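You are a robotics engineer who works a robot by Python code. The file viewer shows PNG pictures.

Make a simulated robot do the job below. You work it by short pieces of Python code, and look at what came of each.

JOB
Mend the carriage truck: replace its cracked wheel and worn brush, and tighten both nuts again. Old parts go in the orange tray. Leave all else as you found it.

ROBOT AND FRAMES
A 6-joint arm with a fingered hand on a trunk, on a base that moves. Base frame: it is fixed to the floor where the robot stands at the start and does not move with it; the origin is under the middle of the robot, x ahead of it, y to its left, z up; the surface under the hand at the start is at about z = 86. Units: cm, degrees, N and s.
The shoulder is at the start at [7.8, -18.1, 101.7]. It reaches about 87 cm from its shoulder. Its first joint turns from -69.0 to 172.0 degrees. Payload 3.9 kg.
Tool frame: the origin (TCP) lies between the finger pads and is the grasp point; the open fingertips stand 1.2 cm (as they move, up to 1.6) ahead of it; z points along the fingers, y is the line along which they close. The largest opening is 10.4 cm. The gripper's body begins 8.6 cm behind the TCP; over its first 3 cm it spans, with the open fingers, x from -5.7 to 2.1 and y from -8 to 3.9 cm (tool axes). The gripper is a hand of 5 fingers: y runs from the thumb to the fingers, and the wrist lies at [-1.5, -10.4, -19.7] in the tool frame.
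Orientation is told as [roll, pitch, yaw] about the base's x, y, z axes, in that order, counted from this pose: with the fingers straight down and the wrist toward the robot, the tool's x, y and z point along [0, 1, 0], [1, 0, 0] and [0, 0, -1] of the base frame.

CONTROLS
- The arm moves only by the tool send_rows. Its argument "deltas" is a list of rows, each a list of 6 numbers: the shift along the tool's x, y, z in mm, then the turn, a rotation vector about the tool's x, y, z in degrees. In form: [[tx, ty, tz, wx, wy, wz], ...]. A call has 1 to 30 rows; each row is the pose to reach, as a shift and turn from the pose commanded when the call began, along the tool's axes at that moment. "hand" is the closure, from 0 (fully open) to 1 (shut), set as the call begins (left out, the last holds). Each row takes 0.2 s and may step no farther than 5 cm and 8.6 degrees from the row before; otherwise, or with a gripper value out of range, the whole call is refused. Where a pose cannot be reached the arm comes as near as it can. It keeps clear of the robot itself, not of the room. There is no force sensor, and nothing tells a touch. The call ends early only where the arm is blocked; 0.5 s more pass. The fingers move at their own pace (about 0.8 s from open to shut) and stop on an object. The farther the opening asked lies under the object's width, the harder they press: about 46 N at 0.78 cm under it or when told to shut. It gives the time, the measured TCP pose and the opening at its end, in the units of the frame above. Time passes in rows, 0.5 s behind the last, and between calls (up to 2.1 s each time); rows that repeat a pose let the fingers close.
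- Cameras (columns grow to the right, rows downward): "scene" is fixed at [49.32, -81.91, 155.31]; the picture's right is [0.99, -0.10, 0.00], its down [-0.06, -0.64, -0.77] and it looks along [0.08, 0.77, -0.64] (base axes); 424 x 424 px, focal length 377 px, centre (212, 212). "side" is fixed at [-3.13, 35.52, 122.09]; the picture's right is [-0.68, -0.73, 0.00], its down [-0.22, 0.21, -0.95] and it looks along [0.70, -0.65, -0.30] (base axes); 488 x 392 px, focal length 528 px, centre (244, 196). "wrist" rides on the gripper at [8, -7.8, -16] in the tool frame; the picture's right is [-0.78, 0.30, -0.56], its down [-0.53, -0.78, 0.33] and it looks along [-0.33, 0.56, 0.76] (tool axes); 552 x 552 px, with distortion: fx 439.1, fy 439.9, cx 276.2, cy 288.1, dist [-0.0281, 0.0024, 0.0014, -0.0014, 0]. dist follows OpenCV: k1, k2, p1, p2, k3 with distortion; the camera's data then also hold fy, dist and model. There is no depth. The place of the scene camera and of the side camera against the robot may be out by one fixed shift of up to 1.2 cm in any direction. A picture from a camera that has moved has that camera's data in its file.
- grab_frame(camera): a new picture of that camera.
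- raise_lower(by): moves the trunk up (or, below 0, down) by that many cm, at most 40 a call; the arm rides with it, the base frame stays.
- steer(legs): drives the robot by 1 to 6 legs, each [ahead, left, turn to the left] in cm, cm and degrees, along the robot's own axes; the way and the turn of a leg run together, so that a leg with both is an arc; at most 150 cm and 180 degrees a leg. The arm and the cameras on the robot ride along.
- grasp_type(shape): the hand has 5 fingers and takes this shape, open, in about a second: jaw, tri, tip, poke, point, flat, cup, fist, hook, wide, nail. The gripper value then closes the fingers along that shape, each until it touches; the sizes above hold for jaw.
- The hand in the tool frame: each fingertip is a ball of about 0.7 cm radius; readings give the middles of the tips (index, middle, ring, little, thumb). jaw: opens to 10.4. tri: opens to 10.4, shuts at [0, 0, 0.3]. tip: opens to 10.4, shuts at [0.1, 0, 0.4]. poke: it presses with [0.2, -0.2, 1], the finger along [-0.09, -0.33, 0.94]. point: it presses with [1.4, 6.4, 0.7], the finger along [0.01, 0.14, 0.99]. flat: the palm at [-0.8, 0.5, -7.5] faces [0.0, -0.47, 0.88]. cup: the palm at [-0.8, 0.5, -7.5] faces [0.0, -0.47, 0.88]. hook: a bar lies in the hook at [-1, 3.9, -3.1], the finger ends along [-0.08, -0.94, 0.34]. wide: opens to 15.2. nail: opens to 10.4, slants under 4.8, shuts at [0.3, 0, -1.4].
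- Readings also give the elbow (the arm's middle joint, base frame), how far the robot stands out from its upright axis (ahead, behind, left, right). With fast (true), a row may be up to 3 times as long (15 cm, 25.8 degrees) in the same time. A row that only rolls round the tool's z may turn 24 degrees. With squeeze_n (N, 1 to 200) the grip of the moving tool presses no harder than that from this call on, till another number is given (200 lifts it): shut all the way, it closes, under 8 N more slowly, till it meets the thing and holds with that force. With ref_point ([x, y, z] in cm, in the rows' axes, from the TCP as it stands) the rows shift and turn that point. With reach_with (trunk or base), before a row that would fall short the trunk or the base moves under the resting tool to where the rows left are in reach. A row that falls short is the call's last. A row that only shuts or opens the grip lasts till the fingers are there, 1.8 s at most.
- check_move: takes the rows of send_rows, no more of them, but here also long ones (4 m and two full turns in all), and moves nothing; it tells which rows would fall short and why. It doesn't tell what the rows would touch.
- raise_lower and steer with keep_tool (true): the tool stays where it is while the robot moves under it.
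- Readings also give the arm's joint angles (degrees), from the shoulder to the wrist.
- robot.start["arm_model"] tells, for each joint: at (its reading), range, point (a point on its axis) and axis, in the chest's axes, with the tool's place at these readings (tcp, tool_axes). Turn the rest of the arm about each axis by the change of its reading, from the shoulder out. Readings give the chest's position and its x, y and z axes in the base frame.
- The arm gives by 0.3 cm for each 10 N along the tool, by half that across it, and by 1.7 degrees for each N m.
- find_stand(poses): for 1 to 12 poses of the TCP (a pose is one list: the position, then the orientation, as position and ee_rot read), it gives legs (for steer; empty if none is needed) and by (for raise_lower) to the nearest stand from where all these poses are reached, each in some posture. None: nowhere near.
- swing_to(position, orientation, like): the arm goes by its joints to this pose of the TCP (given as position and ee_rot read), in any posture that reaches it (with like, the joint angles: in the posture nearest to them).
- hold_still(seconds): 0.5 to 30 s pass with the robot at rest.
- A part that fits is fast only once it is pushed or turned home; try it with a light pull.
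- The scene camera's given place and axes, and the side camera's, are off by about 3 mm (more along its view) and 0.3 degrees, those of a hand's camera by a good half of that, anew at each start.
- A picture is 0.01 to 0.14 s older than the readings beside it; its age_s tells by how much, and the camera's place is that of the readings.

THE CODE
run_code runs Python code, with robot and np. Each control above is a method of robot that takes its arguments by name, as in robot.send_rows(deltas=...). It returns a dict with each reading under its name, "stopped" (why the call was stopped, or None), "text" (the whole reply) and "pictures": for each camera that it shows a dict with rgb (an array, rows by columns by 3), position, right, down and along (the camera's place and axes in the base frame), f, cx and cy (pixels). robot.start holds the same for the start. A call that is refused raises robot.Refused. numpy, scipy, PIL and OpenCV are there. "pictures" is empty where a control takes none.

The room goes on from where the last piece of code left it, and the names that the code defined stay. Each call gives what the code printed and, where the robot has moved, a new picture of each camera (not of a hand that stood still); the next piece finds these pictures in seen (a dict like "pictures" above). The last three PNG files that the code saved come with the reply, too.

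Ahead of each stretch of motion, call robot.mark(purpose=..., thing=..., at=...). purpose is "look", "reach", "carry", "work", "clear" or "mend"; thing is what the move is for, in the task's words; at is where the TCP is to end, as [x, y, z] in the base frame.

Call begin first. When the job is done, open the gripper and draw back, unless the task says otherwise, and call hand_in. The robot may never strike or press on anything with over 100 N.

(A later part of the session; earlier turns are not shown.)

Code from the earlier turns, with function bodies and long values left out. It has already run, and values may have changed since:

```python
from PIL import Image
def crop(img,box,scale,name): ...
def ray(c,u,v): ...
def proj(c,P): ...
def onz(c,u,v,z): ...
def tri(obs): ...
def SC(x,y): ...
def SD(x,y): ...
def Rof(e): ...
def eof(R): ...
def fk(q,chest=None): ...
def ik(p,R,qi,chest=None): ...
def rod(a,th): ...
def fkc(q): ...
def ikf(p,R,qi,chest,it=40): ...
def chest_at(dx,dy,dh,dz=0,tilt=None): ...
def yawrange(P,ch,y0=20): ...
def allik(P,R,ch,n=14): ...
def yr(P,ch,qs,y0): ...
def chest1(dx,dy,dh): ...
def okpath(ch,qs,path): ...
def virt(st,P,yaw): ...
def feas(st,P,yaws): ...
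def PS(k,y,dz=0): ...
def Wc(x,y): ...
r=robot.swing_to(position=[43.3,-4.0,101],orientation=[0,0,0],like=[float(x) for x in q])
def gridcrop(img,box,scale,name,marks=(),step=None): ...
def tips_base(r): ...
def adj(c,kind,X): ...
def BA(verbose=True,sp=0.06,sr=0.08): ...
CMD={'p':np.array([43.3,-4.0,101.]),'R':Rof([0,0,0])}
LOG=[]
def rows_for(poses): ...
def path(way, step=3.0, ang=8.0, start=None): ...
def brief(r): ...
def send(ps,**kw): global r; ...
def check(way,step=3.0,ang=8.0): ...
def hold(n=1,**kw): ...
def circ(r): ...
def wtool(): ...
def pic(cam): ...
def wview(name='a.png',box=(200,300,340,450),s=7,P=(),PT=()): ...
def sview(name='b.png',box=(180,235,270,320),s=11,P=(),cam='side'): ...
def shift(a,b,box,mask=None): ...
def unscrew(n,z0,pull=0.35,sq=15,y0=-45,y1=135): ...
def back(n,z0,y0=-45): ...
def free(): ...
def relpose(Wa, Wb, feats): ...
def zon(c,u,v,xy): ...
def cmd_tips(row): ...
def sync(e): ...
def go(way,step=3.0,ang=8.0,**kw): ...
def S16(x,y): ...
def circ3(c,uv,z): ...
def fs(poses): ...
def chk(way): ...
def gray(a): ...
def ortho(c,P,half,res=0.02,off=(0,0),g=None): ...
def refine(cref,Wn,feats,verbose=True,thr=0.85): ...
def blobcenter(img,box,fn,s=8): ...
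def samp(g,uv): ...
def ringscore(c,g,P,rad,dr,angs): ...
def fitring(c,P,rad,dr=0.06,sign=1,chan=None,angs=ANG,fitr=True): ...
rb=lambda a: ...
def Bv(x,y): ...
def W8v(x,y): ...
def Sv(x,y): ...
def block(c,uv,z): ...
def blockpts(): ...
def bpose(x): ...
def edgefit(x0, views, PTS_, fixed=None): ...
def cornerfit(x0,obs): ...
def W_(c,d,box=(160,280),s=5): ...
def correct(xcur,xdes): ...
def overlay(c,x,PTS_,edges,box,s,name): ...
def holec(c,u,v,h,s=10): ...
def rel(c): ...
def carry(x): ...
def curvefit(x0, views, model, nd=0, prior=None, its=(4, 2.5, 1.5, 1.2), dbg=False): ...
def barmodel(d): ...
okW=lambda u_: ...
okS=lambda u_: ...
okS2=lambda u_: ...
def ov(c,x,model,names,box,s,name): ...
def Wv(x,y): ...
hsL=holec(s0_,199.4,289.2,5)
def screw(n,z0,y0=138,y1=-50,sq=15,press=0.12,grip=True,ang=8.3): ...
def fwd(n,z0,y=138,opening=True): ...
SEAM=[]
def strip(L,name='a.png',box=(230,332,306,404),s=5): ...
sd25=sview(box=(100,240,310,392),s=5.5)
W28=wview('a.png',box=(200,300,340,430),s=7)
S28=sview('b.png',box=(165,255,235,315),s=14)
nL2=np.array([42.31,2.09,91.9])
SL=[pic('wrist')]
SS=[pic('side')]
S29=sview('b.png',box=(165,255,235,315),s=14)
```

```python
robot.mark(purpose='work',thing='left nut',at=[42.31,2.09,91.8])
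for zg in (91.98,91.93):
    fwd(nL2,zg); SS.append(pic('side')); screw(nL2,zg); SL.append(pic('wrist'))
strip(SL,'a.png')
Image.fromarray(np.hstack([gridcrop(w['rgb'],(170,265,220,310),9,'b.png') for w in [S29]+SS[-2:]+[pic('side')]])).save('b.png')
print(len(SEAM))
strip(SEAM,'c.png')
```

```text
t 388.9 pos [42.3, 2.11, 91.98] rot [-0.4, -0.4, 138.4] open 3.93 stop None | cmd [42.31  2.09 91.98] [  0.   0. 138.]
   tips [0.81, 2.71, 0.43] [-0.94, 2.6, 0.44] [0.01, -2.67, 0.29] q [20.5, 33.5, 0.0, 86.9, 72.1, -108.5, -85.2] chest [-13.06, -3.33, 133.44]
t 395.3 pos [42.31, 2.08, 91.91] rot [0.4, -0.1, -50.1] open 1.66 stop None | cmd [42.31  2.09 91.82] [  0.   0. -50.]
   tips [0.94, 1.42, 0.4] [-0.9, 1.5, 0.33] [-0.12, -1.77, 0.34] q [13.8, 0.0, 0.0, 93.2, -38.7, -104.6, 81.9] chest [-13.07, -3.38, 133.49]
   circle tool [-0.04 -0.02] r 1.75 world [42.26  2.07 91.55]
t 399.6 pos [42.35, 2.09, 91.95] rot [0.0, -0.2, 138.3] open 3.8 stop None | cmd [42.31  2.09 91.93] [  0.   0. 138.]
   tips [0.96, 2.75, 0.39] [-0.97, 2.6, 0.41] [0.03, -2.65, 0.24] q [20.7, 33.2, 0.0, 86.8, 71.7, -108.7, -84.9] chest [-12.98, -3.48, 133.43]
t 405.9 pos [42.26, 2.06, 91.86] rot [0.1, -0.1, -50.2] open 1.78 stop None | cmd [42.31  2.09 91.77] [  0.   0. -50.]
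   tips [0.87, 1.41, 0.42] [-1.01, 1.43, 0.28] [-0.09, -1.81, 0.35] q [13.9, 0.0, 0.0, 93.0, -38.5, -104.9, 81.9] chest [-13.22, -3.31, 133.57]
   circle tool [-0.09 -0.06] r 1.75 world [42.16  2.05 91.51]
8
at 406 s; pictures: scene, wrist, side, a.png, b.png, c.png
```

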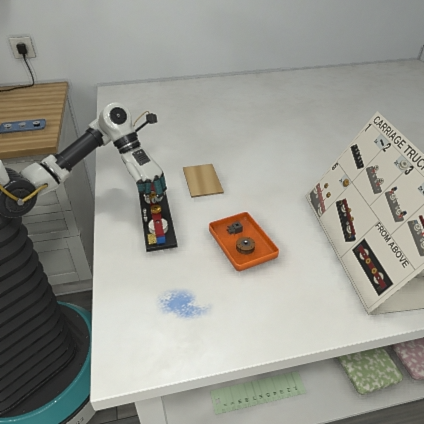

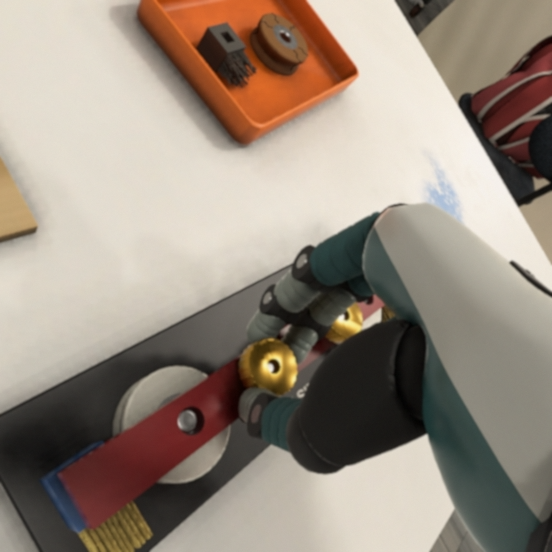

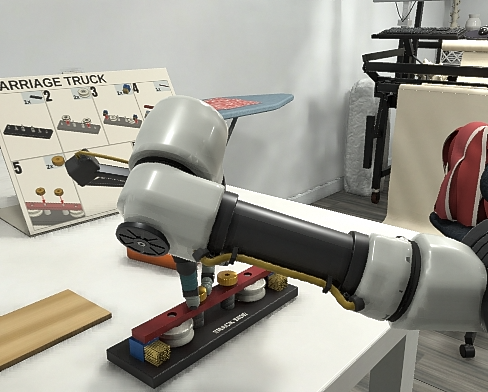

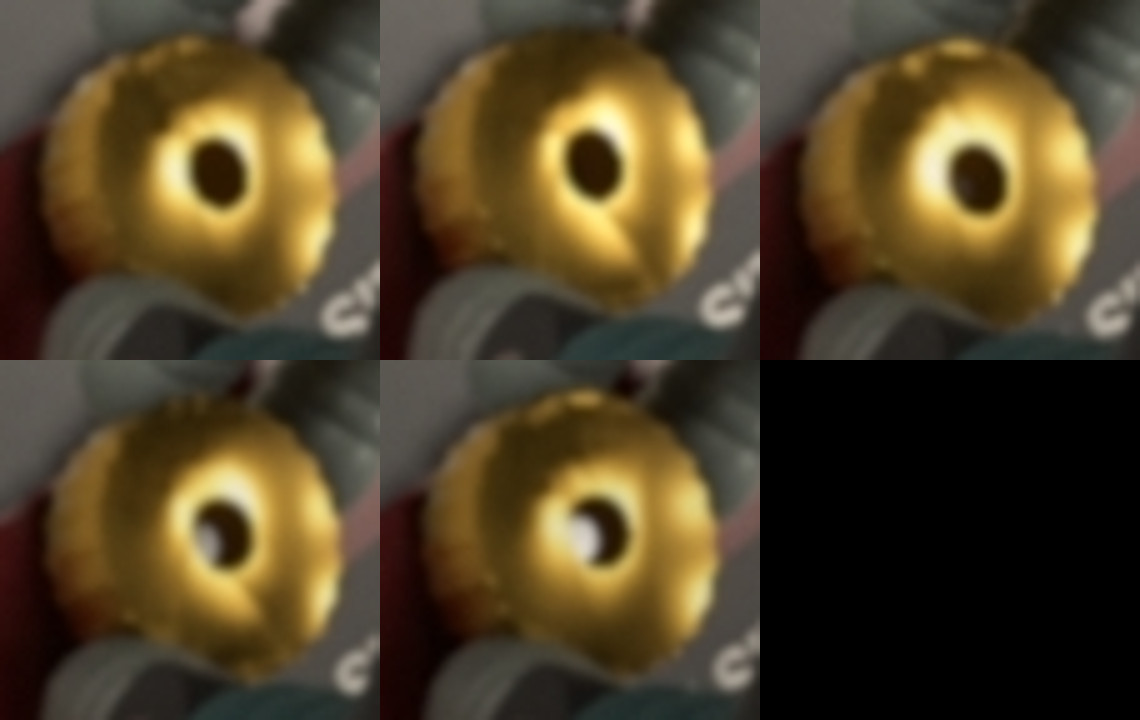

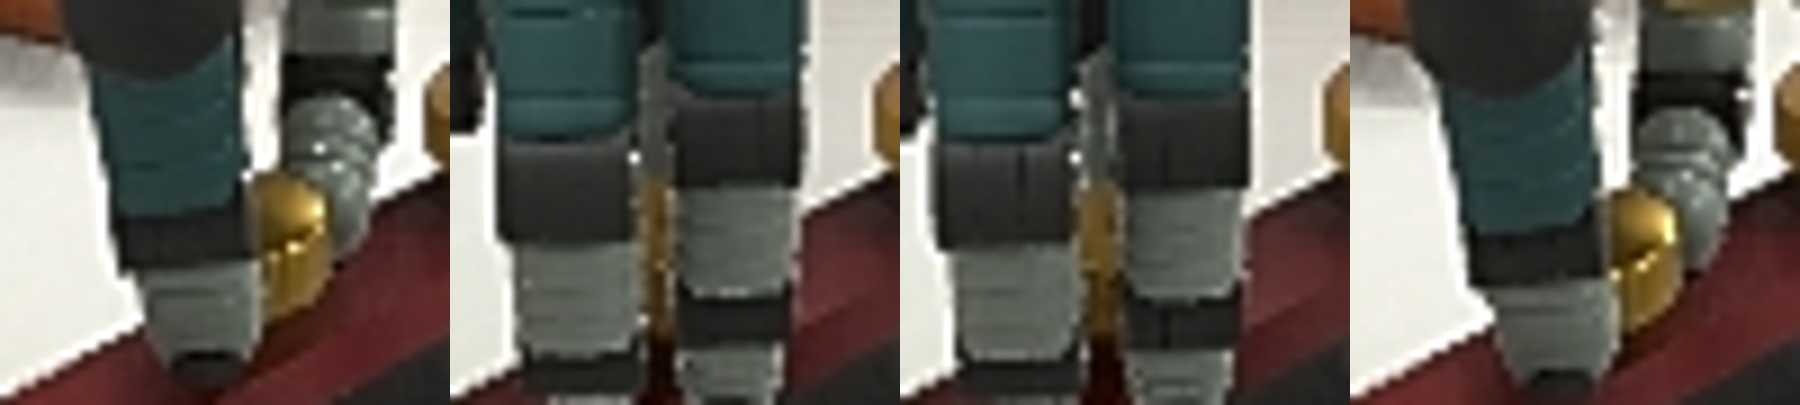

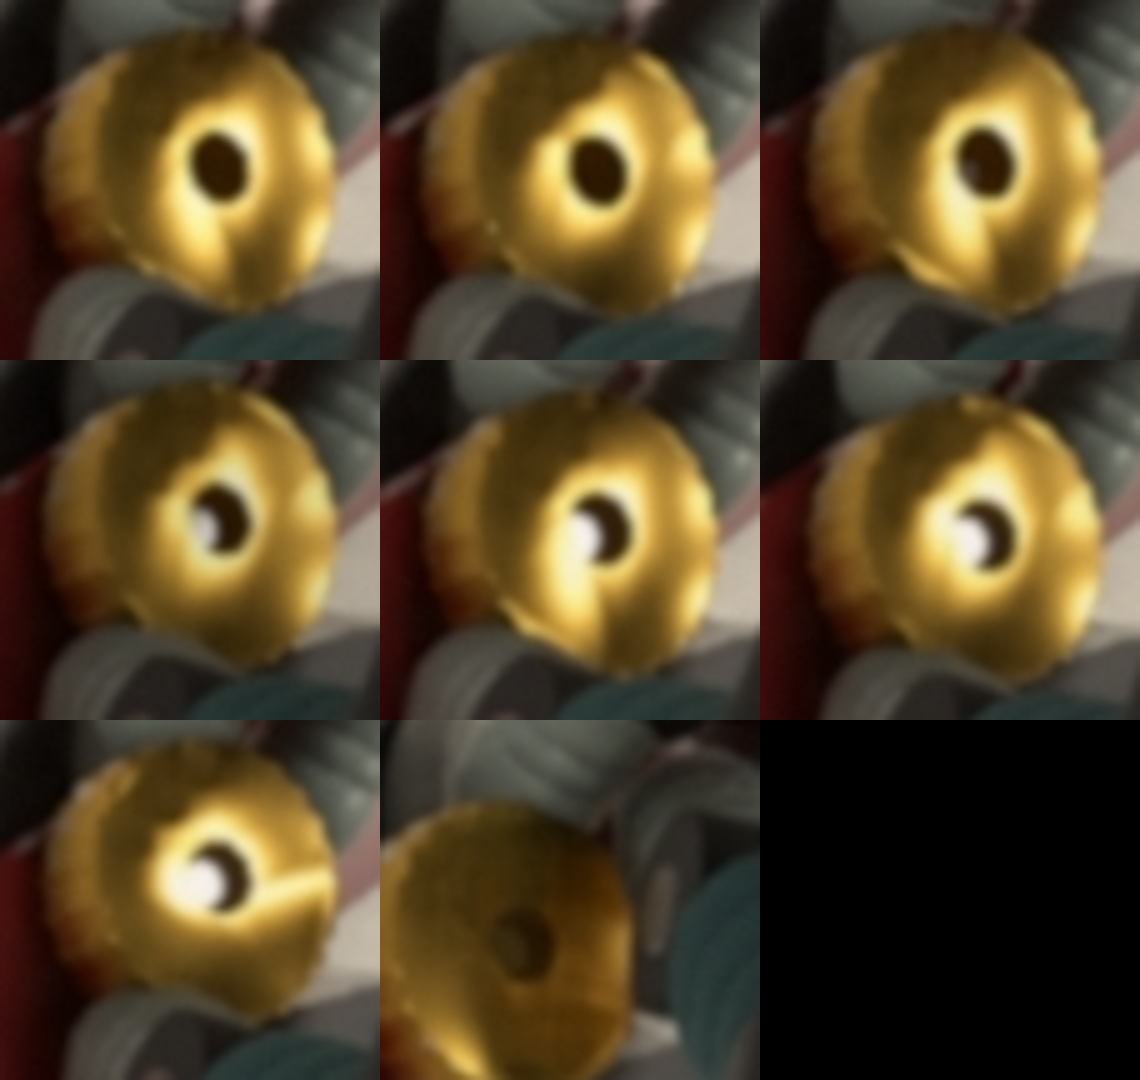

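```python
robot.mark(purpose='work',thing='left nut',at=[42.31,2.09,91.75])
fwd(nL2,91.88); screw(nL2,91.88); SL.append(pic('wrist'))
strip(SL[3:],'a.png',s=6)
print(shift(sd25['rgb'],pic('side')['rgb'],(210,305,255,338)))
```

```text
t 410.2 pos [42.37, 2.14, 91.94] rot [0.2, -0.1, 138.3] open 3.97 stop None | cmd [42.31  2.09 91.88] [  0.   0. 138.]
   tips [0.91, 2.58, 0.4] [-0.95, 2.62, 0.45] [0.0, -2.8, 0.39] q [21.0, 33.0, 0.0, 86.3, 71.4, -109.0, -84.9] chest [-13.01, -3.42, 133.51]
t 416.2 pos [42.24, 2.13, 91.68] rot [0.3, 0.1, -50.0] open 1.94 stop None | cmd [42.31  2.09 91.72] [  0.   0. -50.]
   tips [0.8, 1.56, 0.37] [-0.87, 1.54, 0.34] [-0.23, -1.8, 0.19] q [13.7, 0.0, 0.0, 93.2, -38.4, -104.7, 81.8] chest [-13.16, -3.33, 133.42]
   circle tool [-0.02 -0.03] r 1.79 world [42.21  2.14 91.38]
(array([0., 0.]), 0.99)
at 416 s; pictures: scene, wrist, side, a.png
```

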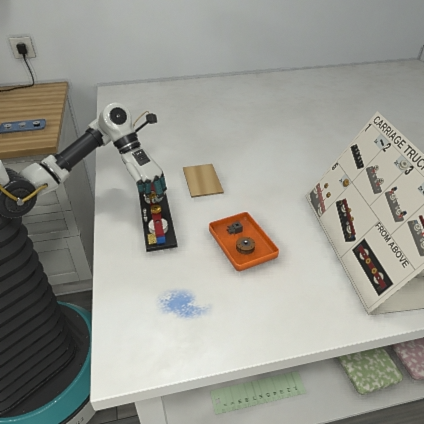

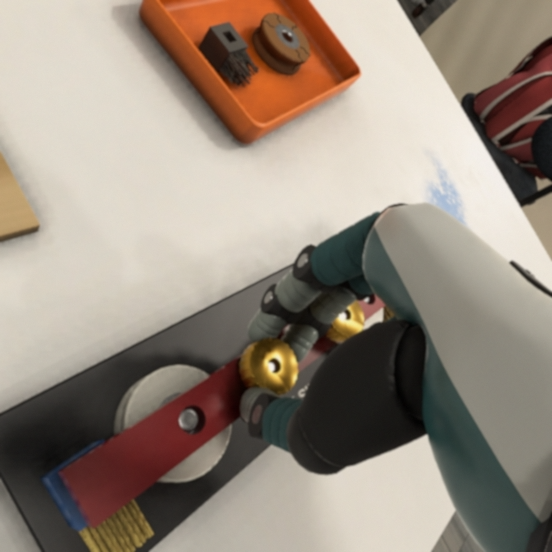

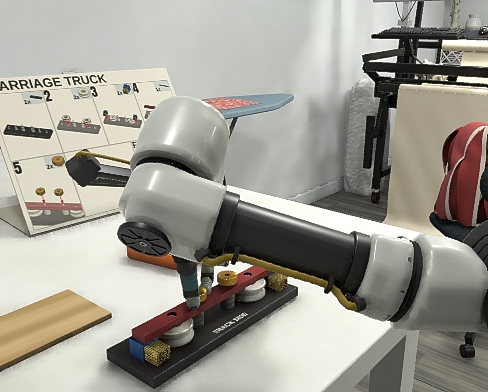

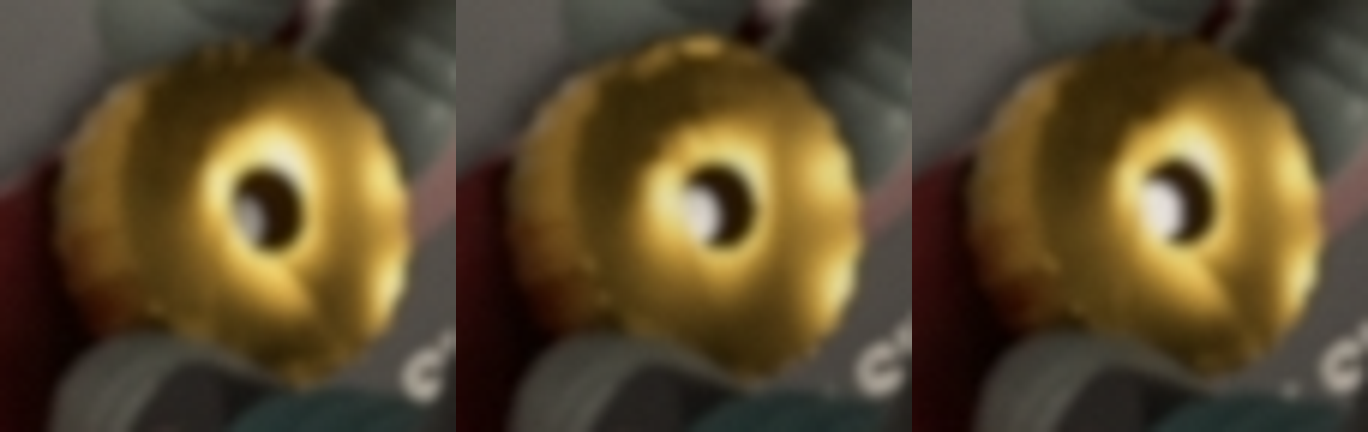

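```python
robot.mark(purpose='work',thing='left nut',at=[42.31,2.09,91.78])
fwd(nL2,91.85,45); Sa=pic('side');Wa=pic('wrist');print('hole before',holec(Sa,195.6,290.5,5))
screw(nL2,91.85,y0=45,sq=26,press=0.03,ang=6.5); SL.append(pic('wrist'))
strip([SL[-2],Wa,SL[-1]],'a.png',box=(222,325,314,415),s=6)
print(shift(sd25['rgb'],pic('side')['rgb'],(210,305,255,338)))
gridcrop(Sa['rgb'],(165,255,245,315),12,'b.png');
```

```text
t 419.9 pos [42.42, 2.08, 91.73] rot [0.3, -0.1, 44.9] open 3.91 stop None | cmd [42.31  2.09 91.85] [ 0.  0. 45.]
   tips [0.85, 2.57, 0.33] [-0.91, 2.58, 0.44] [-0.01, -2.61, 0.28] q [-6.4, 30.6, 0.0, 116.5, 24.8, -69.9, 11.5] chest [-13.18, -3.39, 133.41]
hole before (np.float64(195.50642857142856), np.float64(290.80821428571426))
t 424.9 pos [42.2, 2.12, 91.73] rot [0.0, 0.0, -50.0] open 1.44 stop None | cmd [42.31  2.09 91.78] [  0.   0. -50.]
   tips [0.83, 1.42, 0.29] [-0.79, 1.28, 0.41] [-0.28, -1.81, 0.23] q [13.9, 0.0, 0.0, 92.9, -38.6, -104.7, 81.5] chest [-13.16, -3.32, 133.45]
   circle tool [ 0.15 -0.15] r 1.71 world [42.22  2.33 91.42]
(array([0., 0.]), 0.99)
at 425 s; pictures: scene, wrist, side, a.png, b.png
```

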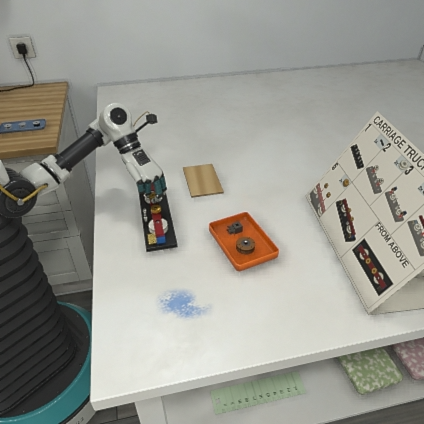

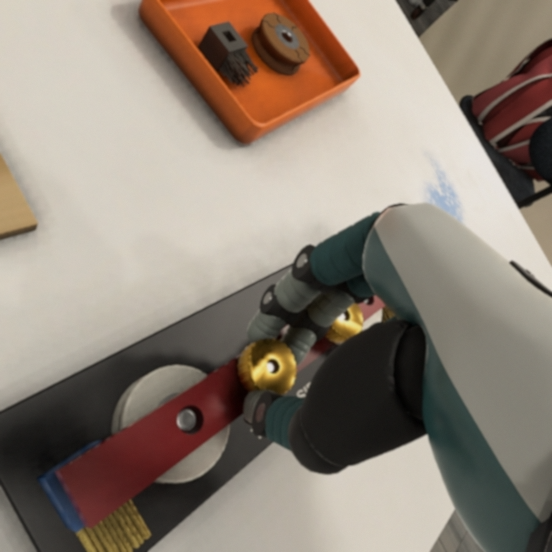

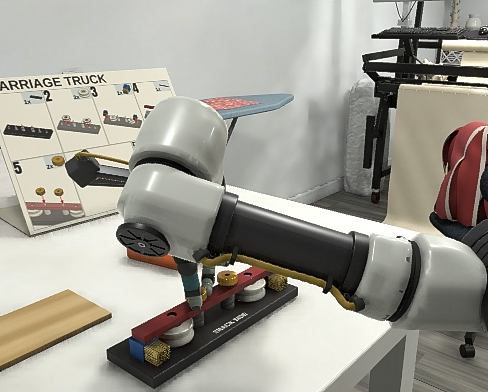

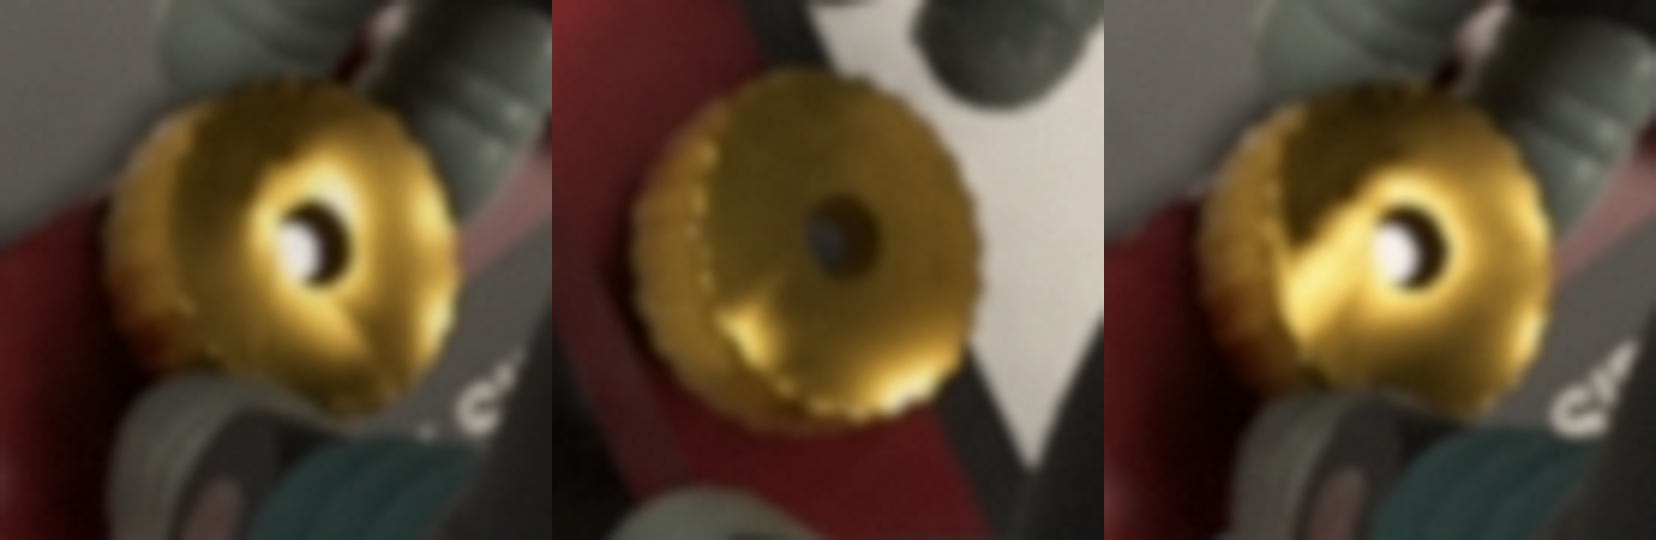

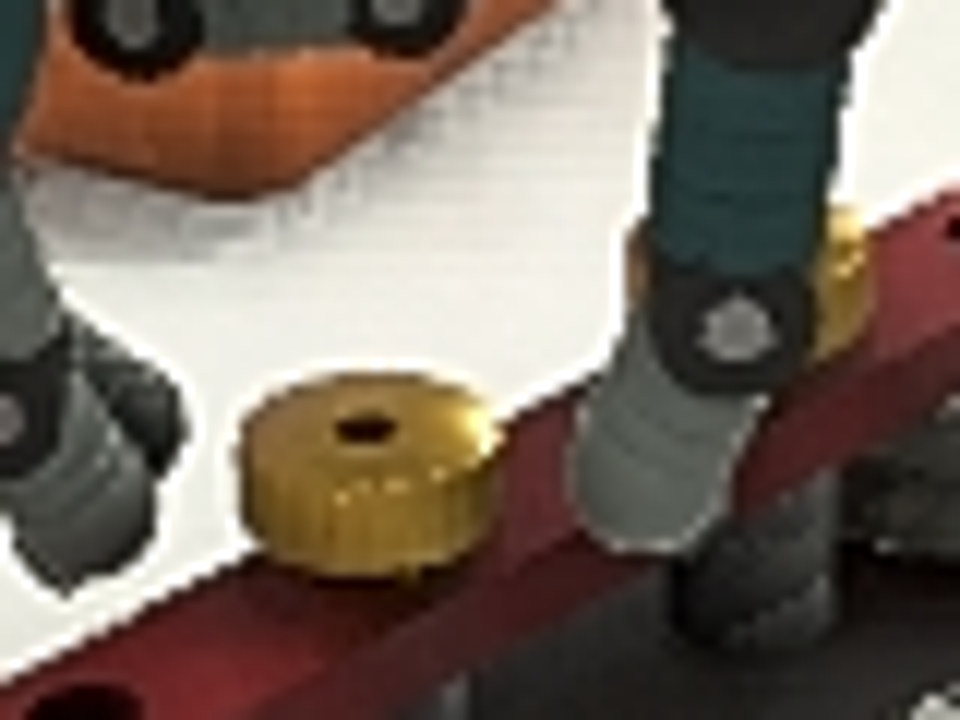

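```python
robot.mark(purpose='work',thing='left nut',at=[42.31,2.09,91.78])
fwd(nL2,91.82,-10); Wb=pic('wrist')
p=np.array([42.31,2.09,91.82])
ps=[(CMD['p'].copy(),CMD['e'].copy())]+path([(p-[0,0,0.04],-50)],ang=5)
send(ps,hand=1.0,squeeze_n=28);circ(r); SL.append(pic('wrist'))
strip([SL[-2],Wb,SL[-1]],'a.png',box=(222,325,314,415),s=6)
print(shift(sd25['rgb'],pic('side')['rgb'],(210,305,255,338)))
```

```text
t 427.3 pos [42.42, 2.13, 91.91] rot [-0.1, 0.0, -10.0] open 3.96 stop None | cmd [42.31  2.09 91.82] [  0.   0. -10.]
   tips [0.9, 2.56, 0.41] [-0.81, 2.67, 0.45] [0.03, -2.76, 0.3] q [3.1, 5.4, 0.0, 108.0, -23.8, -87.4, 49.2] chest [-13.2, -3.42, 133.49]
t 430.4 pos [42.43, 2.09, 91.87] rot [0.1, 0.2, -50.1] open 1.45 stop None | cmd [42.31  2.09 91.78] [  0.   0. -50.]
   tips [1.0, 1.19, 0.3] [-0.72, 1.41, 0.39] [-0.44, -1.92, 0.09] q [13.9, 0.2, 0.0, 93.0, -38.1, -104.8, 81.8] chest [-13.17, -3.25, 133.42]
   circle tool [-0.05 -0.21] r 1.75 world [42.25  2.22 91.61]
(array([0., 0.]), 0.99)
at 430 s; pictures: scene, wrist, side, a.png
```

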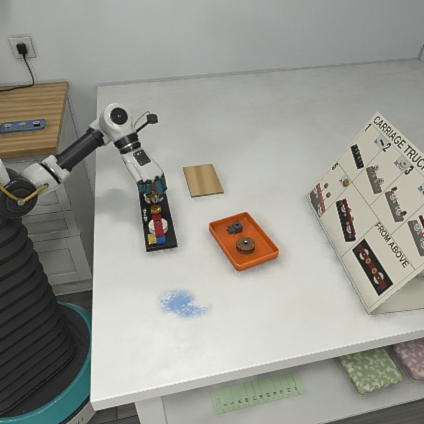

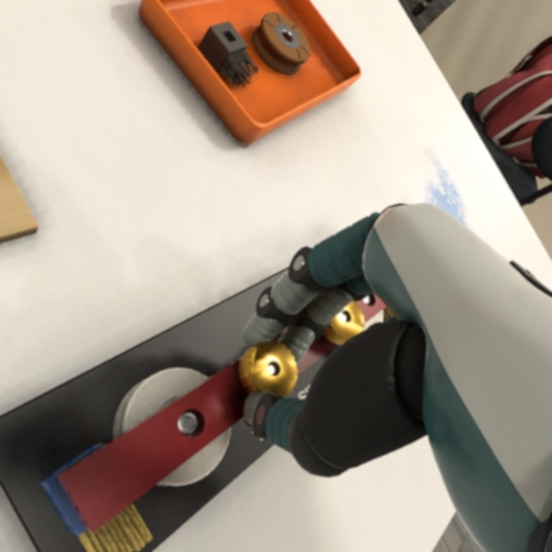

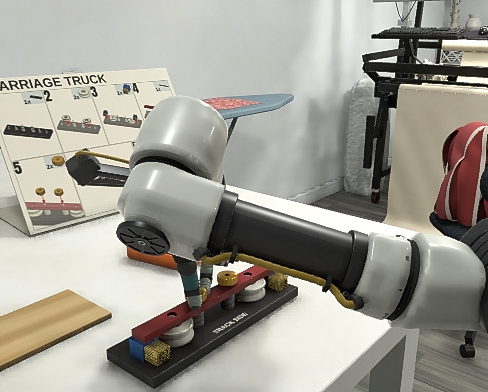

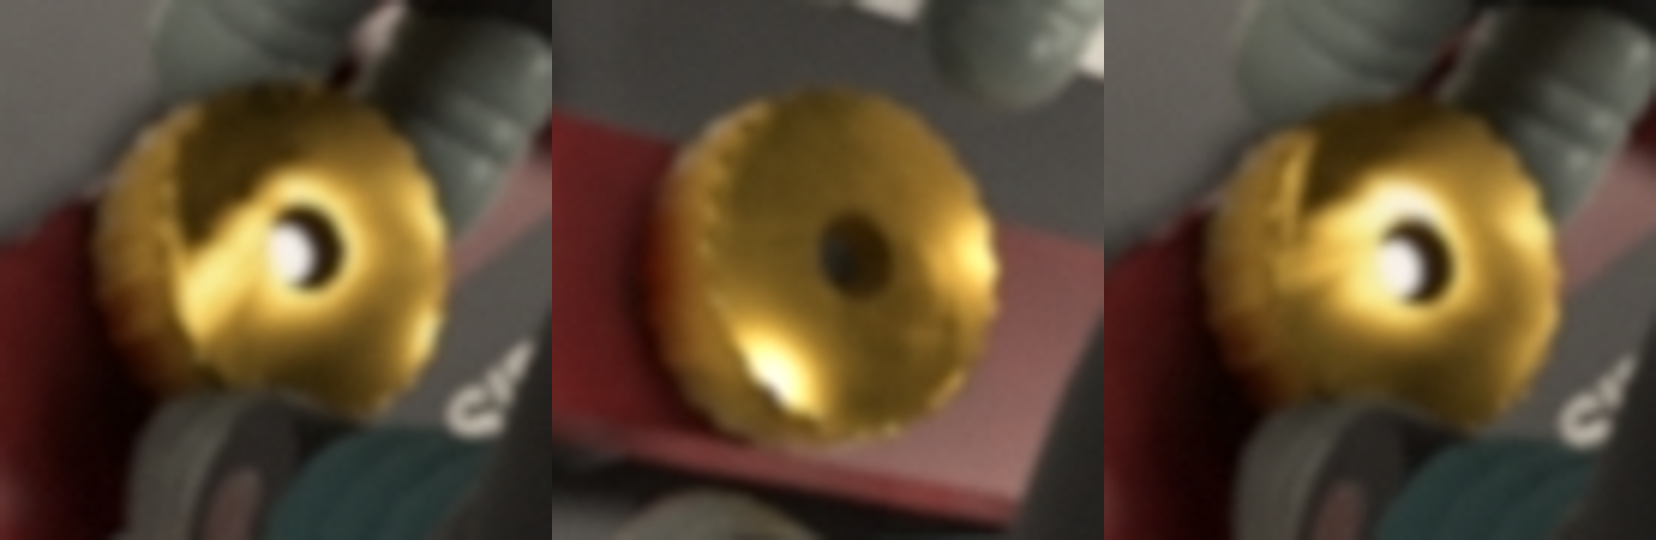

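```python
robot.mark(purpose='work',thing='left nut',at=[42.31,2.09,91.78])
fwd(nL2,91.82,-22); Wc=pic('wrist')
ps=[(CMD['p'].copy(),CMD['e'].copy())]+path([(p-[0,0,0.04],-50)],ang=4)
send(ps,hand=1.0,squeeze_n=28);circ(r); SL.append(pic('wrist'))
strip([SL[-3],SL[-2],SL[-1]],'a.png',box=(222,325,314,415),s=6)
print(shift(sd25['rgb'],pic('side')['rgb'],(210,305,255,338)))
```

```text
t 432.9 pos [42.46, 1.93, 91.93] rot [-0.1, 0.2, -21.9] open 4.01 stop None | cmd [42.31  2.09 91.82] [  0.   0. -22.]
   tips [0.9, 2.58, 0.43] [-0.83, 2.73, 0.32] [-0.04, -2.7, 0.28] q [6.1, 2.9, 0.0, 104.0, -30.2, -92.0, 58.4] chest [-13.16, -3.39, 133.5]
t 435.9 pos [42.32, 2.18, 91.69] rot [-0.2, 0.2, -49.9] open 1.48 stop None | cmd [42.31  2.09 91.78] [  0.   0. -50.]
   tips [0.97, 1.15, 0.42] [-0.99, 1.22, 0.32] [-0.34, -1.85, 0.19] q [13.8, 0.1, 0.0, 92.9, -38.2, -104.7, 81.7] chest [-13.14, -3.37, 133.48]
   circle tool [-0.06 -0.19] r 1.69 world [42.15  2.28 91.38]
(array([0., 0.]), 0.99)
at 436 s; pictures: scene, wrist, side, a.png
```

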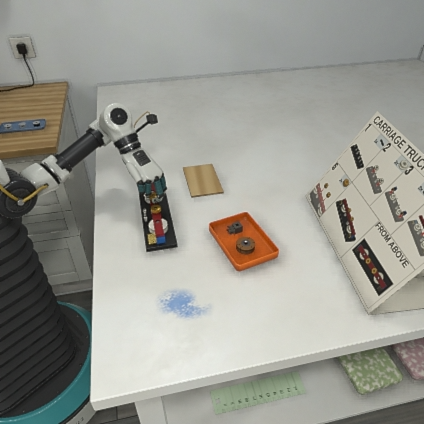

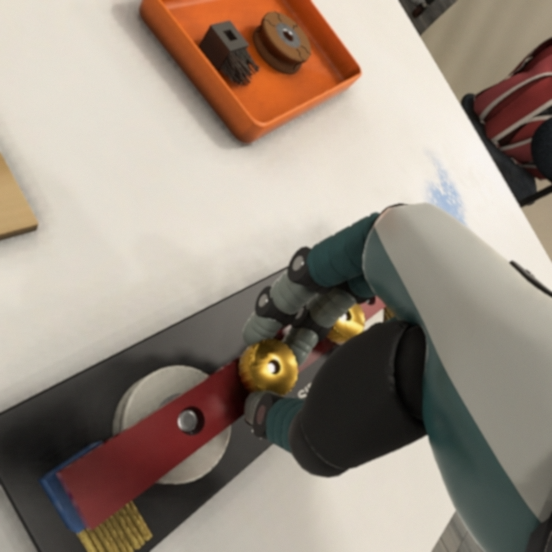

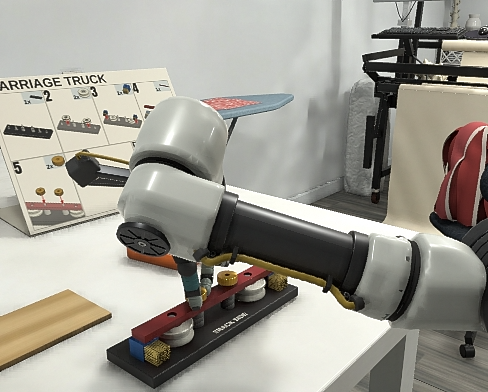

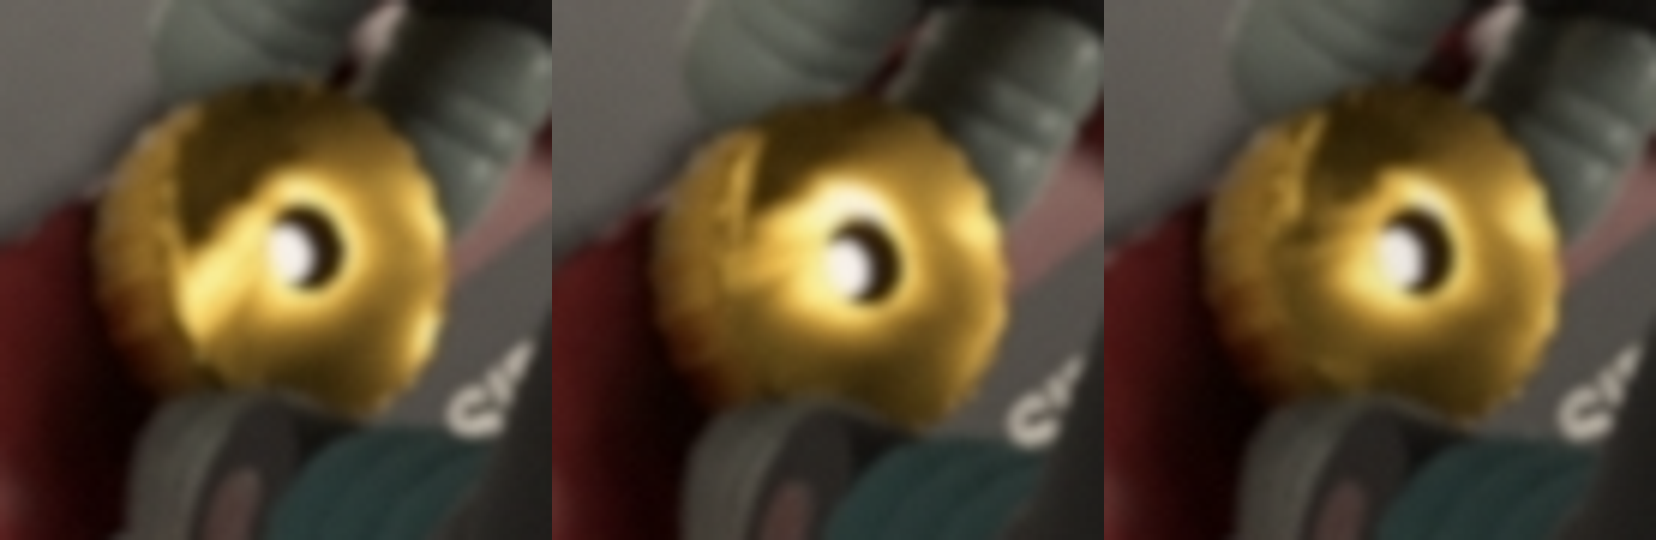

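```python
for i,o in enumerate(LOG):
    p_=o['position']
    if abs(p_[0]-42.6)<2.5 and p_[2]<97 and (i<45 or i>len(LOG)-40):
        print(i,o['time_s'],p_,o['ee_rot'][2],o['opening'],list(o['pictures']),o['fingertips'][4][0])
print(len(LOG))
```

```text
0 14.2 [43.11, -4.22, 94.36] -45.0 4.21 [] 0.02
1 15.3 [42.97, -4.14, 91.82] -45.0 4.21 [] 0.02
2 17.7 [43.12, -4.09, 91.95] -44.9 1.54 [] -0.08
3 19.8 [42.79, -3.83, 91.75] 5.1 1.14 [] 0.3
4 23.9 [42.55, -4.22, 91.83] 135.2 1.49 [] -0.07
5 28.3 [43.0, -4.02, 91.87] -45.0 3.83 [] 0.02
6 34.2 [42.99, -4.1, 91.97] 135.3 1.62 [] -0.07
7 38.2 [43.04, -4.01, 91.94] -45.0 3.95 [] -0.05
8 43.8 [42.91, -3.94, 92.11] 135.1 1.72 [] 0.1
9 48.0 [43.08, -3.96, 92.08] -45.1 3.89 [] 0.07
10 53.7 [42.73, -4.09, 92.18] 135.0 1.76 [] -0.03
11 57.6 [43.03, -4.1, 92.13] -45.1 3.78 [] 0.04
12 63.5 [43.06, -4.08, 92.3] 134.9 1.73 [] -0.03
13 67.7 [43.06, -4.1, 91.95] -50.3 3.96 [] -0.01
14 73.9 [43.0, -3.94, 92.35] 137.9 1.7 [] -0.11
15 78.1 [42.99, -4.03, 92.17] -50.4 4.07 [] 0.0
16 84.0 [42.94, -4.0, 92.65] 138.2 1.81 [] -0.12
20 93.6 [42.25, 1.51, 93.63] -48.4 3.91 [] -0.03
21 94.3 [42.29, 1.48, 92.01] -50.0 3.91 [] -0.03
22 100.3 [42.34, 1.58, 91.9] 138.1 1.76 [] -0.12
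23 104.6 [42.32, 1.44, 92.01] -50.2 3.95 [] 0.0
24 111.1 [42.32, 1.63, 91.99] 138.5 1.79 [] -0.06
25 115.3 [42.33, 1.43, 91.92] -50.4 3.96 [] -0.03
26 121.2 [42.3, 1.64, 92.02] 138.1 1.74 [] -0.06
27 125.6 [42.29, 1.53, 91.98] -50.1 3.96 [] -0.04
28 131.8 [42.32, 1.68, 92.12] 138.3 1.78 [] -0.04
29 136.1 [42.36, 1.32, 92.12] -50.1 4.02 [] -0.01
30 142.3 [42.26, 1.5, 92.2] 138.1 1.83 [] -0.02
31 146.4 [42.28, 1.55, 92.09] -50.3 3.81 [] 0.01
32 152.3 [42.27, 1.55, 92.63] 138.1 1.46 [] -0.12
35 160.5 [42.59, -1.35, 93.04] 6.9 3.82 [] -0.08
36 161.6 [42.71, -1.34, 90.64] 6.9 3.82 [] -0.08
37 163.4 [42.7, -1.32, 90.59] 6.9 1.62 [] -0.01
38 164.6 [42.84, -1.36, 91.98] 7.0 1.59 [] -0.01
43 174.1 [43.52, -7.92, 92.6] 7.0 5.91 [] -0.04
44 175.5 [43.64, -7.85, 88.98] 7.0 5.91 [] -0.04
98 274.5 [42.85, -4.05, 92.1] -50.1 1.63 [] -0.04
99 279.6 [42.8, -4.06, 92.07] 138.1 3.78 [] -0.01
100 286.0 [42.99, -4.03, 92.01] -50.1 1.51 [] -0.01
101 289.7 [43.04, -4.01, 92.09] 44.9 3.97 [] -0.01
102 292.1 [42.93, -4.06, 91.82] 137.9 3.97 [] -0.01
103 298.3 [42.89, -3.96, 91.79] -49.9 1.88 [] -0.12
104 302.8 [43.12, -4.04, 92.04] 138.2 3.84 [] -0.02
105 308.8 [42.91, -4.0, 91.9] -50.0 1.99 [] 0.01
106 313.0 [43.01, -4.06, 92.08] 138.1 3.9 [] 0.0
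107 319.4 [43.0, -3.96, 91.69] -49.9 1.72 [] 0.07
108 323.9 [42.91, -3.99, 91.94] 138.0 3.94 [] 0.06
109 330.4 [43.01, -3.97, 91.77] -50.2 1.77 [] -0.27
110 334.3 [42.97, -4.0, 91.75] 45.0 4.09 [] -0.21
111 339.1 [42.85, -3.99, 91.87] -49.7 1.94 [] -0.13
112 341.7 [42.93, -4.06, 91.74] 30.3 3.91 [] 0.02
113 346.3 [43.23, -4.59, 91.83] -50.2 0.76 [] -0.64
114 348.5 [43.05, -4.0, 93.93] -49.9 0.01 [] -0.01
118 358.2 [42.33, 2.15, 93.26] 44.9 1.83 [] -0.07
119 359.9 [42.37, 2.13, 92.24] 44.9 1.85 [] -0.03
120 362.9 [42.23, 2.28, 92.12] -49.9 1.8 [] -0.08
121 367.8 [42.36, 2.0, 92.16] 137.9 3.97 [] -0.01
122 374.2 [42.39, 2.1, 91.93] -50.2 1.98 [] 0.12
123 378.4 [42.2, 2.2, 92.02] 138.3 3.74 [] -0.05
124 384.7 [42.28, 2.15, 91.98] -50.1 1.78 [] -0.15
125 388.9 [42.3, 2.11, 91.98] 138.4 3.93 [] 0.01
126 395.3 [42.31, 2.08, 91.91] -50.1 1.66 [] -0.12
127 399.6 [42.35, 2.09, 91.95] 138.3 3.8 [] 0.03
128 405.9 [42.26, 2.06, 91.86] -50.2 1.78 [] -0.09
129 410.2 [42.37, 2.14, 91.94] 138.3 3.97 [] 0.0
130 416.2 [42.24, 2.13, 91.68] -50.0 1.94 [] -0.23
131 419.9 [42.42, 2.08, 91.73] 44.9 3.91 [] -0.01
132 424.9 [42.2, 2.12, 91.73] -50.0 1.44 [] -0.28
133 427.3 [42.42, 2.13, 91.91] -10.0 3.96 [] 0.03
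134 430.4 [42.43, 2.09, 91.87] -50.1 1.45 [] -0.44
135 432.9 [42.46, 1.93, 91.93] -21.9 4.01 [] -0.04
136 435.9 [42.32, 2.18, 91.69] -49.9 1.48 [] -0.34
137
at 436 s; pictures: none, as the robot has not moved
```

```python
def ispic(v): return isinstance(v,dict) and 'rgb' in v and 'position' in v
for k,v in list(globals().items()):
    if ispic(v): print(k,v['rgb'].shape[:2],np.round(v['position'],1),np.round(v['along'],2))
    elif isinstance(v,list) and v and ispic(v[0]): print(k,'list',len(v),v[0]['rgb'].shape[:2],np.round(v[0]['position'],1))
    elif isinstance(v,dict) and v and all(ispic(x) for x in v.values()): print(k,'dict',list(v))
```

```text
3.1  35.5 122.1] [ 0.7  -0.65 -0.3 ]
WB0 (552, 552) [ 34.    5.6 106.5] [ 0.59 -0.27 -0.76]
WB1 (552, 552) [ 34.    5.6 106.4] [ 0.59 -0.26 -0.76]
sdB1 (392, 488) [ -3.1  35.5 122.1] [ 0.7  -0.65 -0.3 ]
WB2 (552, 552) [ 34.1   5.6 107.8] [ 0.59 -0.26 -0.76]
sdB2 (392, 488) [ -3.1  35.5 122.1] [ 0.7  -0.65 -0.3 ]
WPB (552, 552) [ 41.7  -7.6 108.5] [ 0.6  -0.27 -0.76]
sdPB (392, 488) [ -3.1  35.5 122.1] [ 0.7  -0.65 -0.3 ]
WPB2 (552, 552) [ 44.9 -13.3 103. ] [ 0.63 -0.17 -0.76]
WPB3 (552, 552) [ 44.9 -13.3 103. ] [ 0.63 -0.17 -0.76]
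W16 (552, 552) [ 34.9  -1.  108.5] [ 0.59 -0.26 -0.76]
sd16 (392, 488) [ -3.1  35.5 122.1] [ 0.7  -0.65 -0.3 ]
cw (552, 552) [ 40.1   1.  105.5] [ 0.61  0.21 -0.77]
WW0 (552, 552) [ 35.1  -1.  105. ] [ 0.59 -0.26 -0.76]
WW1 (552, 552) [ 35.   -1.  104.9] [ 0.59 -0.26 -0.76]
sdW1 (392, 488) [ -3.1  35.5 122.1] [ 0.7  -0.65 -0.3 ]
WW2 (552, 552) [ 35.   -1.  106.4] [ 0.6  -0.26 -0.76]
sdW2 (392, 488) [ -3.1  35.5 122.1] [ 0.7  -0.65 -0.3 ]
w (552, 552) [ 44.9 -13.  104.4] [ 0.62 -0.16 -0.76]
W17 (552, 552) [ 55.9  -9.8 104.4] [ 0.63 -0.14 -0.76]
sd17 (392, 488) [ -3.1  35.5 122.1] [ 0.7  -0.65 -0.3 ]
W18 (552, 552) [ 48.4  21.9 107.8] [ 0.6  -0.26 -0.76]
sd18 (392, 488) [ -3.1  35.5 122.1] [ 0.7  -0.65 -0.3 ]
WN0 (552, 552) [ 48.9  22.  103.9] [ 0.59 -0.26 -0.76]
WN1 (552, 552) [ 35.   -1.1 108.1] [ 0.6  -0.26 -0.76]
sdN1 (392, 488) [ -3.1  35.5 122.1] [ 0.7  -0.65 -0.3 ]
cref (552, 552) [ 34.9  -0.9 106.5] [ 0.59 -0.26 -0.76]
cn (552, 552) [ 34.8  -1.  108.2] [ 0.59 -0.26 -0.76]
c1 (552, 552) [ 34.9  -1.  105. ] [ 0.59 -0.26 -0.76]
c16 (552, 552) [ 34.8  -0.9 108.6] [ 0.59 -0.26 -0.76]
WN2 (552, 552) [ 35.   -1.2 106.6] [ 0.6  -0.26 -0.76]
sdN2 (392, 488) [ -3.1  35.5 122.1] [ 0.7  -0.65 -0.3 ]
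cn2 (552, 552) [ 34.8  -1.3 106.8] [ 0.59 -0.26 -0.76]
WN3 (552, 552) [ 34.8  -1.3 104.8] [ 0.6  -0.26 -0.76]
W19 (552, 552) [ 31.9  16.3 108.3] [ 0.6  -0.26 -0.76]
sd19 (392, 488) [ -3.1  35.5 122.1] [ 0.7  -0.65 -0.3 ]
WO0 (552, 552) [ 31.9  16.  105. ] [ 0.59 -0.26 -0.76]
WO1 (552, 552) [ 31.9  16.  105. ] [ 0.6  -0.26 -0.76]
sdO1 (392, 488) [ -3.1  35.5 122.1] [ 0.7  -0.65 -0.3 ]
WO2 (552, 552) [ 31.9  16.  107.7] [ 0.6  -0.26 -0.76]
sdO2 (392, 488) [ -3.1  35.5 122.1] [ 0.7  -0.65 -0.3 ]
W20 (552, 552) [ 53.7  -3.7 104.2] [ 0.63 -0.15 -0.76]
sd20 (392, 488) [ -3.1  35.5 122.1] [ 0.7  -0.65 -0.3 ]
W21 (552, 552) [ 45.1  13.3 105.2] [ 0.44  0.57 -0.69]
sc21 (424, 424) [ 49.3 -81.9 155.3] [ 0.08  0.76 -0.64]
c18 (552, 552) [ 48.2  21.9 107.9] [ 0.59 -0.26 -0.76]
WS0 (552, 552) [ 44.8  13.2 102.7] [ 0.44  0.57 -0.69]
WS1 (552, 552) [ 45.6  29.9 102.3] [ 0.31 -0.65 -0.69]
sdS1 (392, 488) [ -3.1  35.5 122.1] [ 0.7  -0.65 -0.3 ]
W22 (552, 552) [ 37.3  12.3 105.8] [ 0.53  0.36 -0.76]
sd22 (392, 488) [ -3.1  35.5 122.1] [ 0.7  -0.65 -0.3 ]
co (552, 552) [ 31.8  16.1 105.1] [ 0.59 -0.26 -0.76]
WG (552, 552) [ 37.2  12.9 103.9] [ 0.55  0.34 -0.76]
WG2 (552, 552) [ 31.9  16.2 107.6] [ 0.59 -0.26 -0.76]
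sdG2 (392, 488) [ -3.1  35.5 122.1] [ 0.7  -0.65 -0.3 ]
cO2 (552, 552) [ 31.8  16.1 107.7] [ 0.59 -0.26 -0.76]
cG2 (552, 552) [ 31.8  16.2 107.7] [ 0.59 -0.26 -0.77]
cO1 (552, 552) [ 31.8  16.  105.1] [ 0.59 -0.26 -0.76]
c19 (552, 552) [ 31.8  16.1 108.4] [ 0.59 -0.26 -0.76]
sG2 (392, 488) [ -2.1  35.8 121.5] [ 0.7  -0.65 -0.31]
sO2 (392, 488) [ -2.1  35.8 121.5] [ 0.7  -0.65 -0.31]
sO1 (392, 488) [ -2.1  35.8 121.5] [ 0.7  -0.65 -0.31]
s19 (392, 488) [ -2.1  35.8 121.5] [ 0.7  -0.65 -0.31]
WG3 (552, 552) [ 33.8  15.7 108.4] [ 0.52 -0.25 -0.82]
sdG3 (392, 488) [ -3.1  35.5 122.1] [ 0.7  -0.65 -0.3 ]
cG3 (552, 552) [ 33.6  15.6 108.4] [ 0.52 -0.25 -0.82]
sG3 (392, 488) [ -2.1  35.8 121.5] [ 0.7  -0.65 -0.31]
WG4 (552, 552) [ 33.6  15.6 107.5] [ 0.52 -0.25 -0.82]
sdG4 (392, 488) [ -3.1  35.5 122.1] [ 0.7  -0.65 -0.3 ]
cG4 (552, 552) [ 33.5  15.6 107.6] [ 0.52 -0.25 -0.82]
sG4 (392, 488) [ -2.1  35.8 121.5] [ 0.7  -0.65 -0.31]
s20 (392, 488) [ -2.1  35.8 121.5] [ 0.7  -0.65 -0.31]
WG5 (552, 552) [ 33.6  15.6 107.1] [ 0.52 -0.25 -0.82]
sdG5 (392, 488) [ -3.1  35.5 122.1] [ 0.7  -0.65 -0.3 ]
cG5 (552, 552) [ 33.4  15.6 107.1] [ 0.52 -0.25 -0.82]
sG5 (392, 488) [ -2.1  35.8 121.5] [ 0.7  -0.65 -0.31]
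WG6 (552, 552) [ 33.7  15.6 106.1] [ 0.52 -0.24 -0.82]
sdG6 (392, 488) [ -3.1  35.5 122.1] [ 0.7  -0.65 -0.3 ]
W23 (552, 552) [ 44.7 -13.2 105.2] [ 0.63 -0.16 -0.76]
sd23 (392, 488) [ -3.1  35.5 122.1] [ 0.7  -0.65 -0.3 ]
WP0 (552, 552) [ 44.8 -13.3 103.1] [ 0.63 -0.17 -0.76]
Wr (552, 552) [ 44.9 -13.3 103. ] [ 0.63 -0.17 -0.76]
WP1 (552, 552) [ 44.7 -13.2 104.2] [ 0.63 -0.16 -0.76]
sdP1 (392, 488) [ -3.1  35.5 122.1] [ 0.7  -0.65 -0.3 ]
WP2 (552, 552) [ 44.7 -13.2 103. ] [ 0.63 -0.16 -0.76]
sdP2 (392, 488) [ -3.1  35.5 122.1] [ 0.7  -0.65 -0.3 ]
WP3 (552, 552) [ 44.7 -13.2 103.1] [ 0.63 -0.16 -0.76]
WP4 (552, 552) [ 44.9 -13.  104.4] [ 0.62 -0.16 -0.76]
sdP4 (392, 488) [ -3.1  35.5 122.1] [ 0.7  -0.65 -0.3 ]
WP5 (552, 552) [ 34.1   5.6 109.3] [ 0.59 -0.26 -0.76]
sdP5 (392, 488) [ -3.1  35.5 122.1] [ 0.7  -0.65 -0.3 ]
cB (552, 552) [ 33.9   5.7 107.9] [ 0.59 -0.26 -0.76]
c15 (552, 552) [ 33.9   5.7 109. ] [ 0.59 -0.26 -0.76]
cP5 (552, 552) [ 34.    5.7 109.4] [ 0.59 -0.26 -0.76]
cB0 (552, 552) [ 33.9   5.7 106.6] [ 0.59 -0.26 -0.76]
sB2 (392, 488) [ -2.1  35.8 121.5] [ 0.7  -0.65 -0.31]
sP5 (392, 488) [ -2.1  35.8 121.5] [ 0.7  -0.65 -0.31]
s15 (392, 488) [ -2.1  35.8 121.5] [ 0.7  -0.65 -0.31]
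WP6 (552, 552) [ 34.3   5.8 109. ] [ 0.59 -0.26 -0.76]
sdP6 (392, 488) [ -3.1  35.5 122.1] [ 0.7  -0.65 -0.3 ]
cP6 (552, 552) [ 34.1   5.9 109.1] [ 0.59 -0.27 -0.76]
sP6 (392, 488) [ -2.1  35.8 121.5] [ 0.7  -0.65 -0.31]
WP7 (552, 552) [ 34.5   6.  108.5] [ 0.59 -0.26 -0.76]
sdP7 (392, 488) [ -3.1  35.5 122.1] [ 0.7  -0.65 -0.3 ]
cP7 (552, 552) [ 34.3   6.  108.4] [ 0.59 -0.26 -0.76]
sP7 (392, 488) [ -2.1  35.8 121.5] [ 0.7  -0.65 -0.31]
WP8 (552, 552) [ 34.2   5.8 106.9] [ 0.59 -0.26 -0.76]
sdP8 (392, 488) [ -3.1  35.5 122.1] [ 0.7  -0.65 -0.3 ]
cP8 (552, 552) [ 34.1   5.8 106.9] [ 0.59 -0.26 -0.76]
sP8 (392, 488) [ -2.1  35.8 121.5] [ 0.7  -0.65 -0.31]
W24 (552, 552) [ 40.9  -4.7 105.5] [ 0.61  0.21 -0.76]
sd24 (392, 488) [ -3.1  35.5 122.1] [ 0.7  -0.65 -0.3 ]
WR0 (552, 552) [ 41.   -4.8 103.3] [ 0.61  0.21 -0.77]
WR1 (552, 552) [ 32.1  -3.9 109.3] [ 0.63  0.16 -0.76]
sdR1 (392, 488) [ -3.1  35.5 122.1] [ 0.7  -0.65 -0.3 ]
cR1 (552, 552) [ 32.   -4.4 109.3] [ 0.62  0.18 -0.76]
sR1 (392, 488) [ -2.1  35.8 121.5] [ 0.7  -0.65 -0.31]
c3 (552, 552) [ 35.7   4.  116.9] [ 0.55 -0.33 -0.76]
c4 (552, 552) [ 43.5   7.  110.3] [ 0.16 -0.62 -0.77]
c24 (552, 552) [ 40.9  -4.6 105.3] [ 0.61  0.22 -0.76]
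s0_ (392, 488) [ -2.1  35.8 121.5] [ 0.7  -0.65 -0.31]
WR2 (552, 552) [ 32.   -4.1 108.2] [ 0.63  0.16 -0.76]
sdR2 (392, 488) [ -3.1  35.5 122.1] [ 0.7  -0.65 -0.3 ]
SEAM list 8 (552, 552) [ 44.4   7.1 108. ]
sdR3 (392, 488) [ -3.1  35.5 122.1] [ 0.7  -0.65 -0.3 ]
sdR4 (392, 488) [ -3.1  35.5 122.1] [ 0.7  -0.65 -0.3 ]
WT0 (552, 552) [ 32.   -3.9 107.5] [ 0.63  0.16 -0.76]
sdR5 (392, 488) [ -3.1  35.5 122.1] [ 0.7  -0.65 -0.3 ]
W25 (552, 552) [ 40.2   1.1 105.4] [ 0.61  0.21 -0.76]
sd25 (392, 488) [ -3.1  35.5 122.1] [ 0.7  -0.65 -0.3 ]
W26 (552, 552) [ 40.3   1.1 103.3] [ 0.61  0.21 -0.77]
cw26 (552, 552) [ 40.2   1.  103.4] [ 0.61  0.21 -0.77]
W27 (552, 552) [ 31.3   2.4 109.2] [ 0.63  0.16 -0.76]
S27 (392, 488) [ -3.1  35.5 122.1] [ 0.7  -0.65 -0.3 ]
c27 (552, 552) [ 31.1   2.3 109.3] [ 0.63  0.16 -0.76]
s27 (392, 488) [ -2.1  35.8 121.5] [ 0.7  -0.65 -0.31]
cs25 (392, 488) [ -2.1  35.8 121.5] [ 0.7  -0.65 -0.31]
W28 (552, 552) [ 31.2   2.1 108.1] [ 0.63  0.16 -0.76]
S28 (392, 488) [ -3.1  35.5 122.1] [ 0.7  -0.65 -0.3 ]
SL list 9 (552, 552) [ 43.6  13.1 108. ]
SS list 5 (392, 488) [ -3.1  35.5 122.1]
W29 (552, 552) [ 43.6  13.1 108. ] [ 0.11 -0.64 -0.76]
S29 (392, 488) [ -3.1  35.5 122.1] [ 0.7  -0.65 -0.3 ]
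Sa (392, 488) [ -3.1  35.5 122.1] [ 0.7  -0.65 -0.3 ]
Wa (552, 552) [ 31.5   2.1 107.8] [ 0.63  0.16 -0.76]
Wb (552, 552) [ 36.2  11.3 107.6] [ 0.49 -0.43 -0.76]
at 436 s; pictures: none, as the robot has not moved
```

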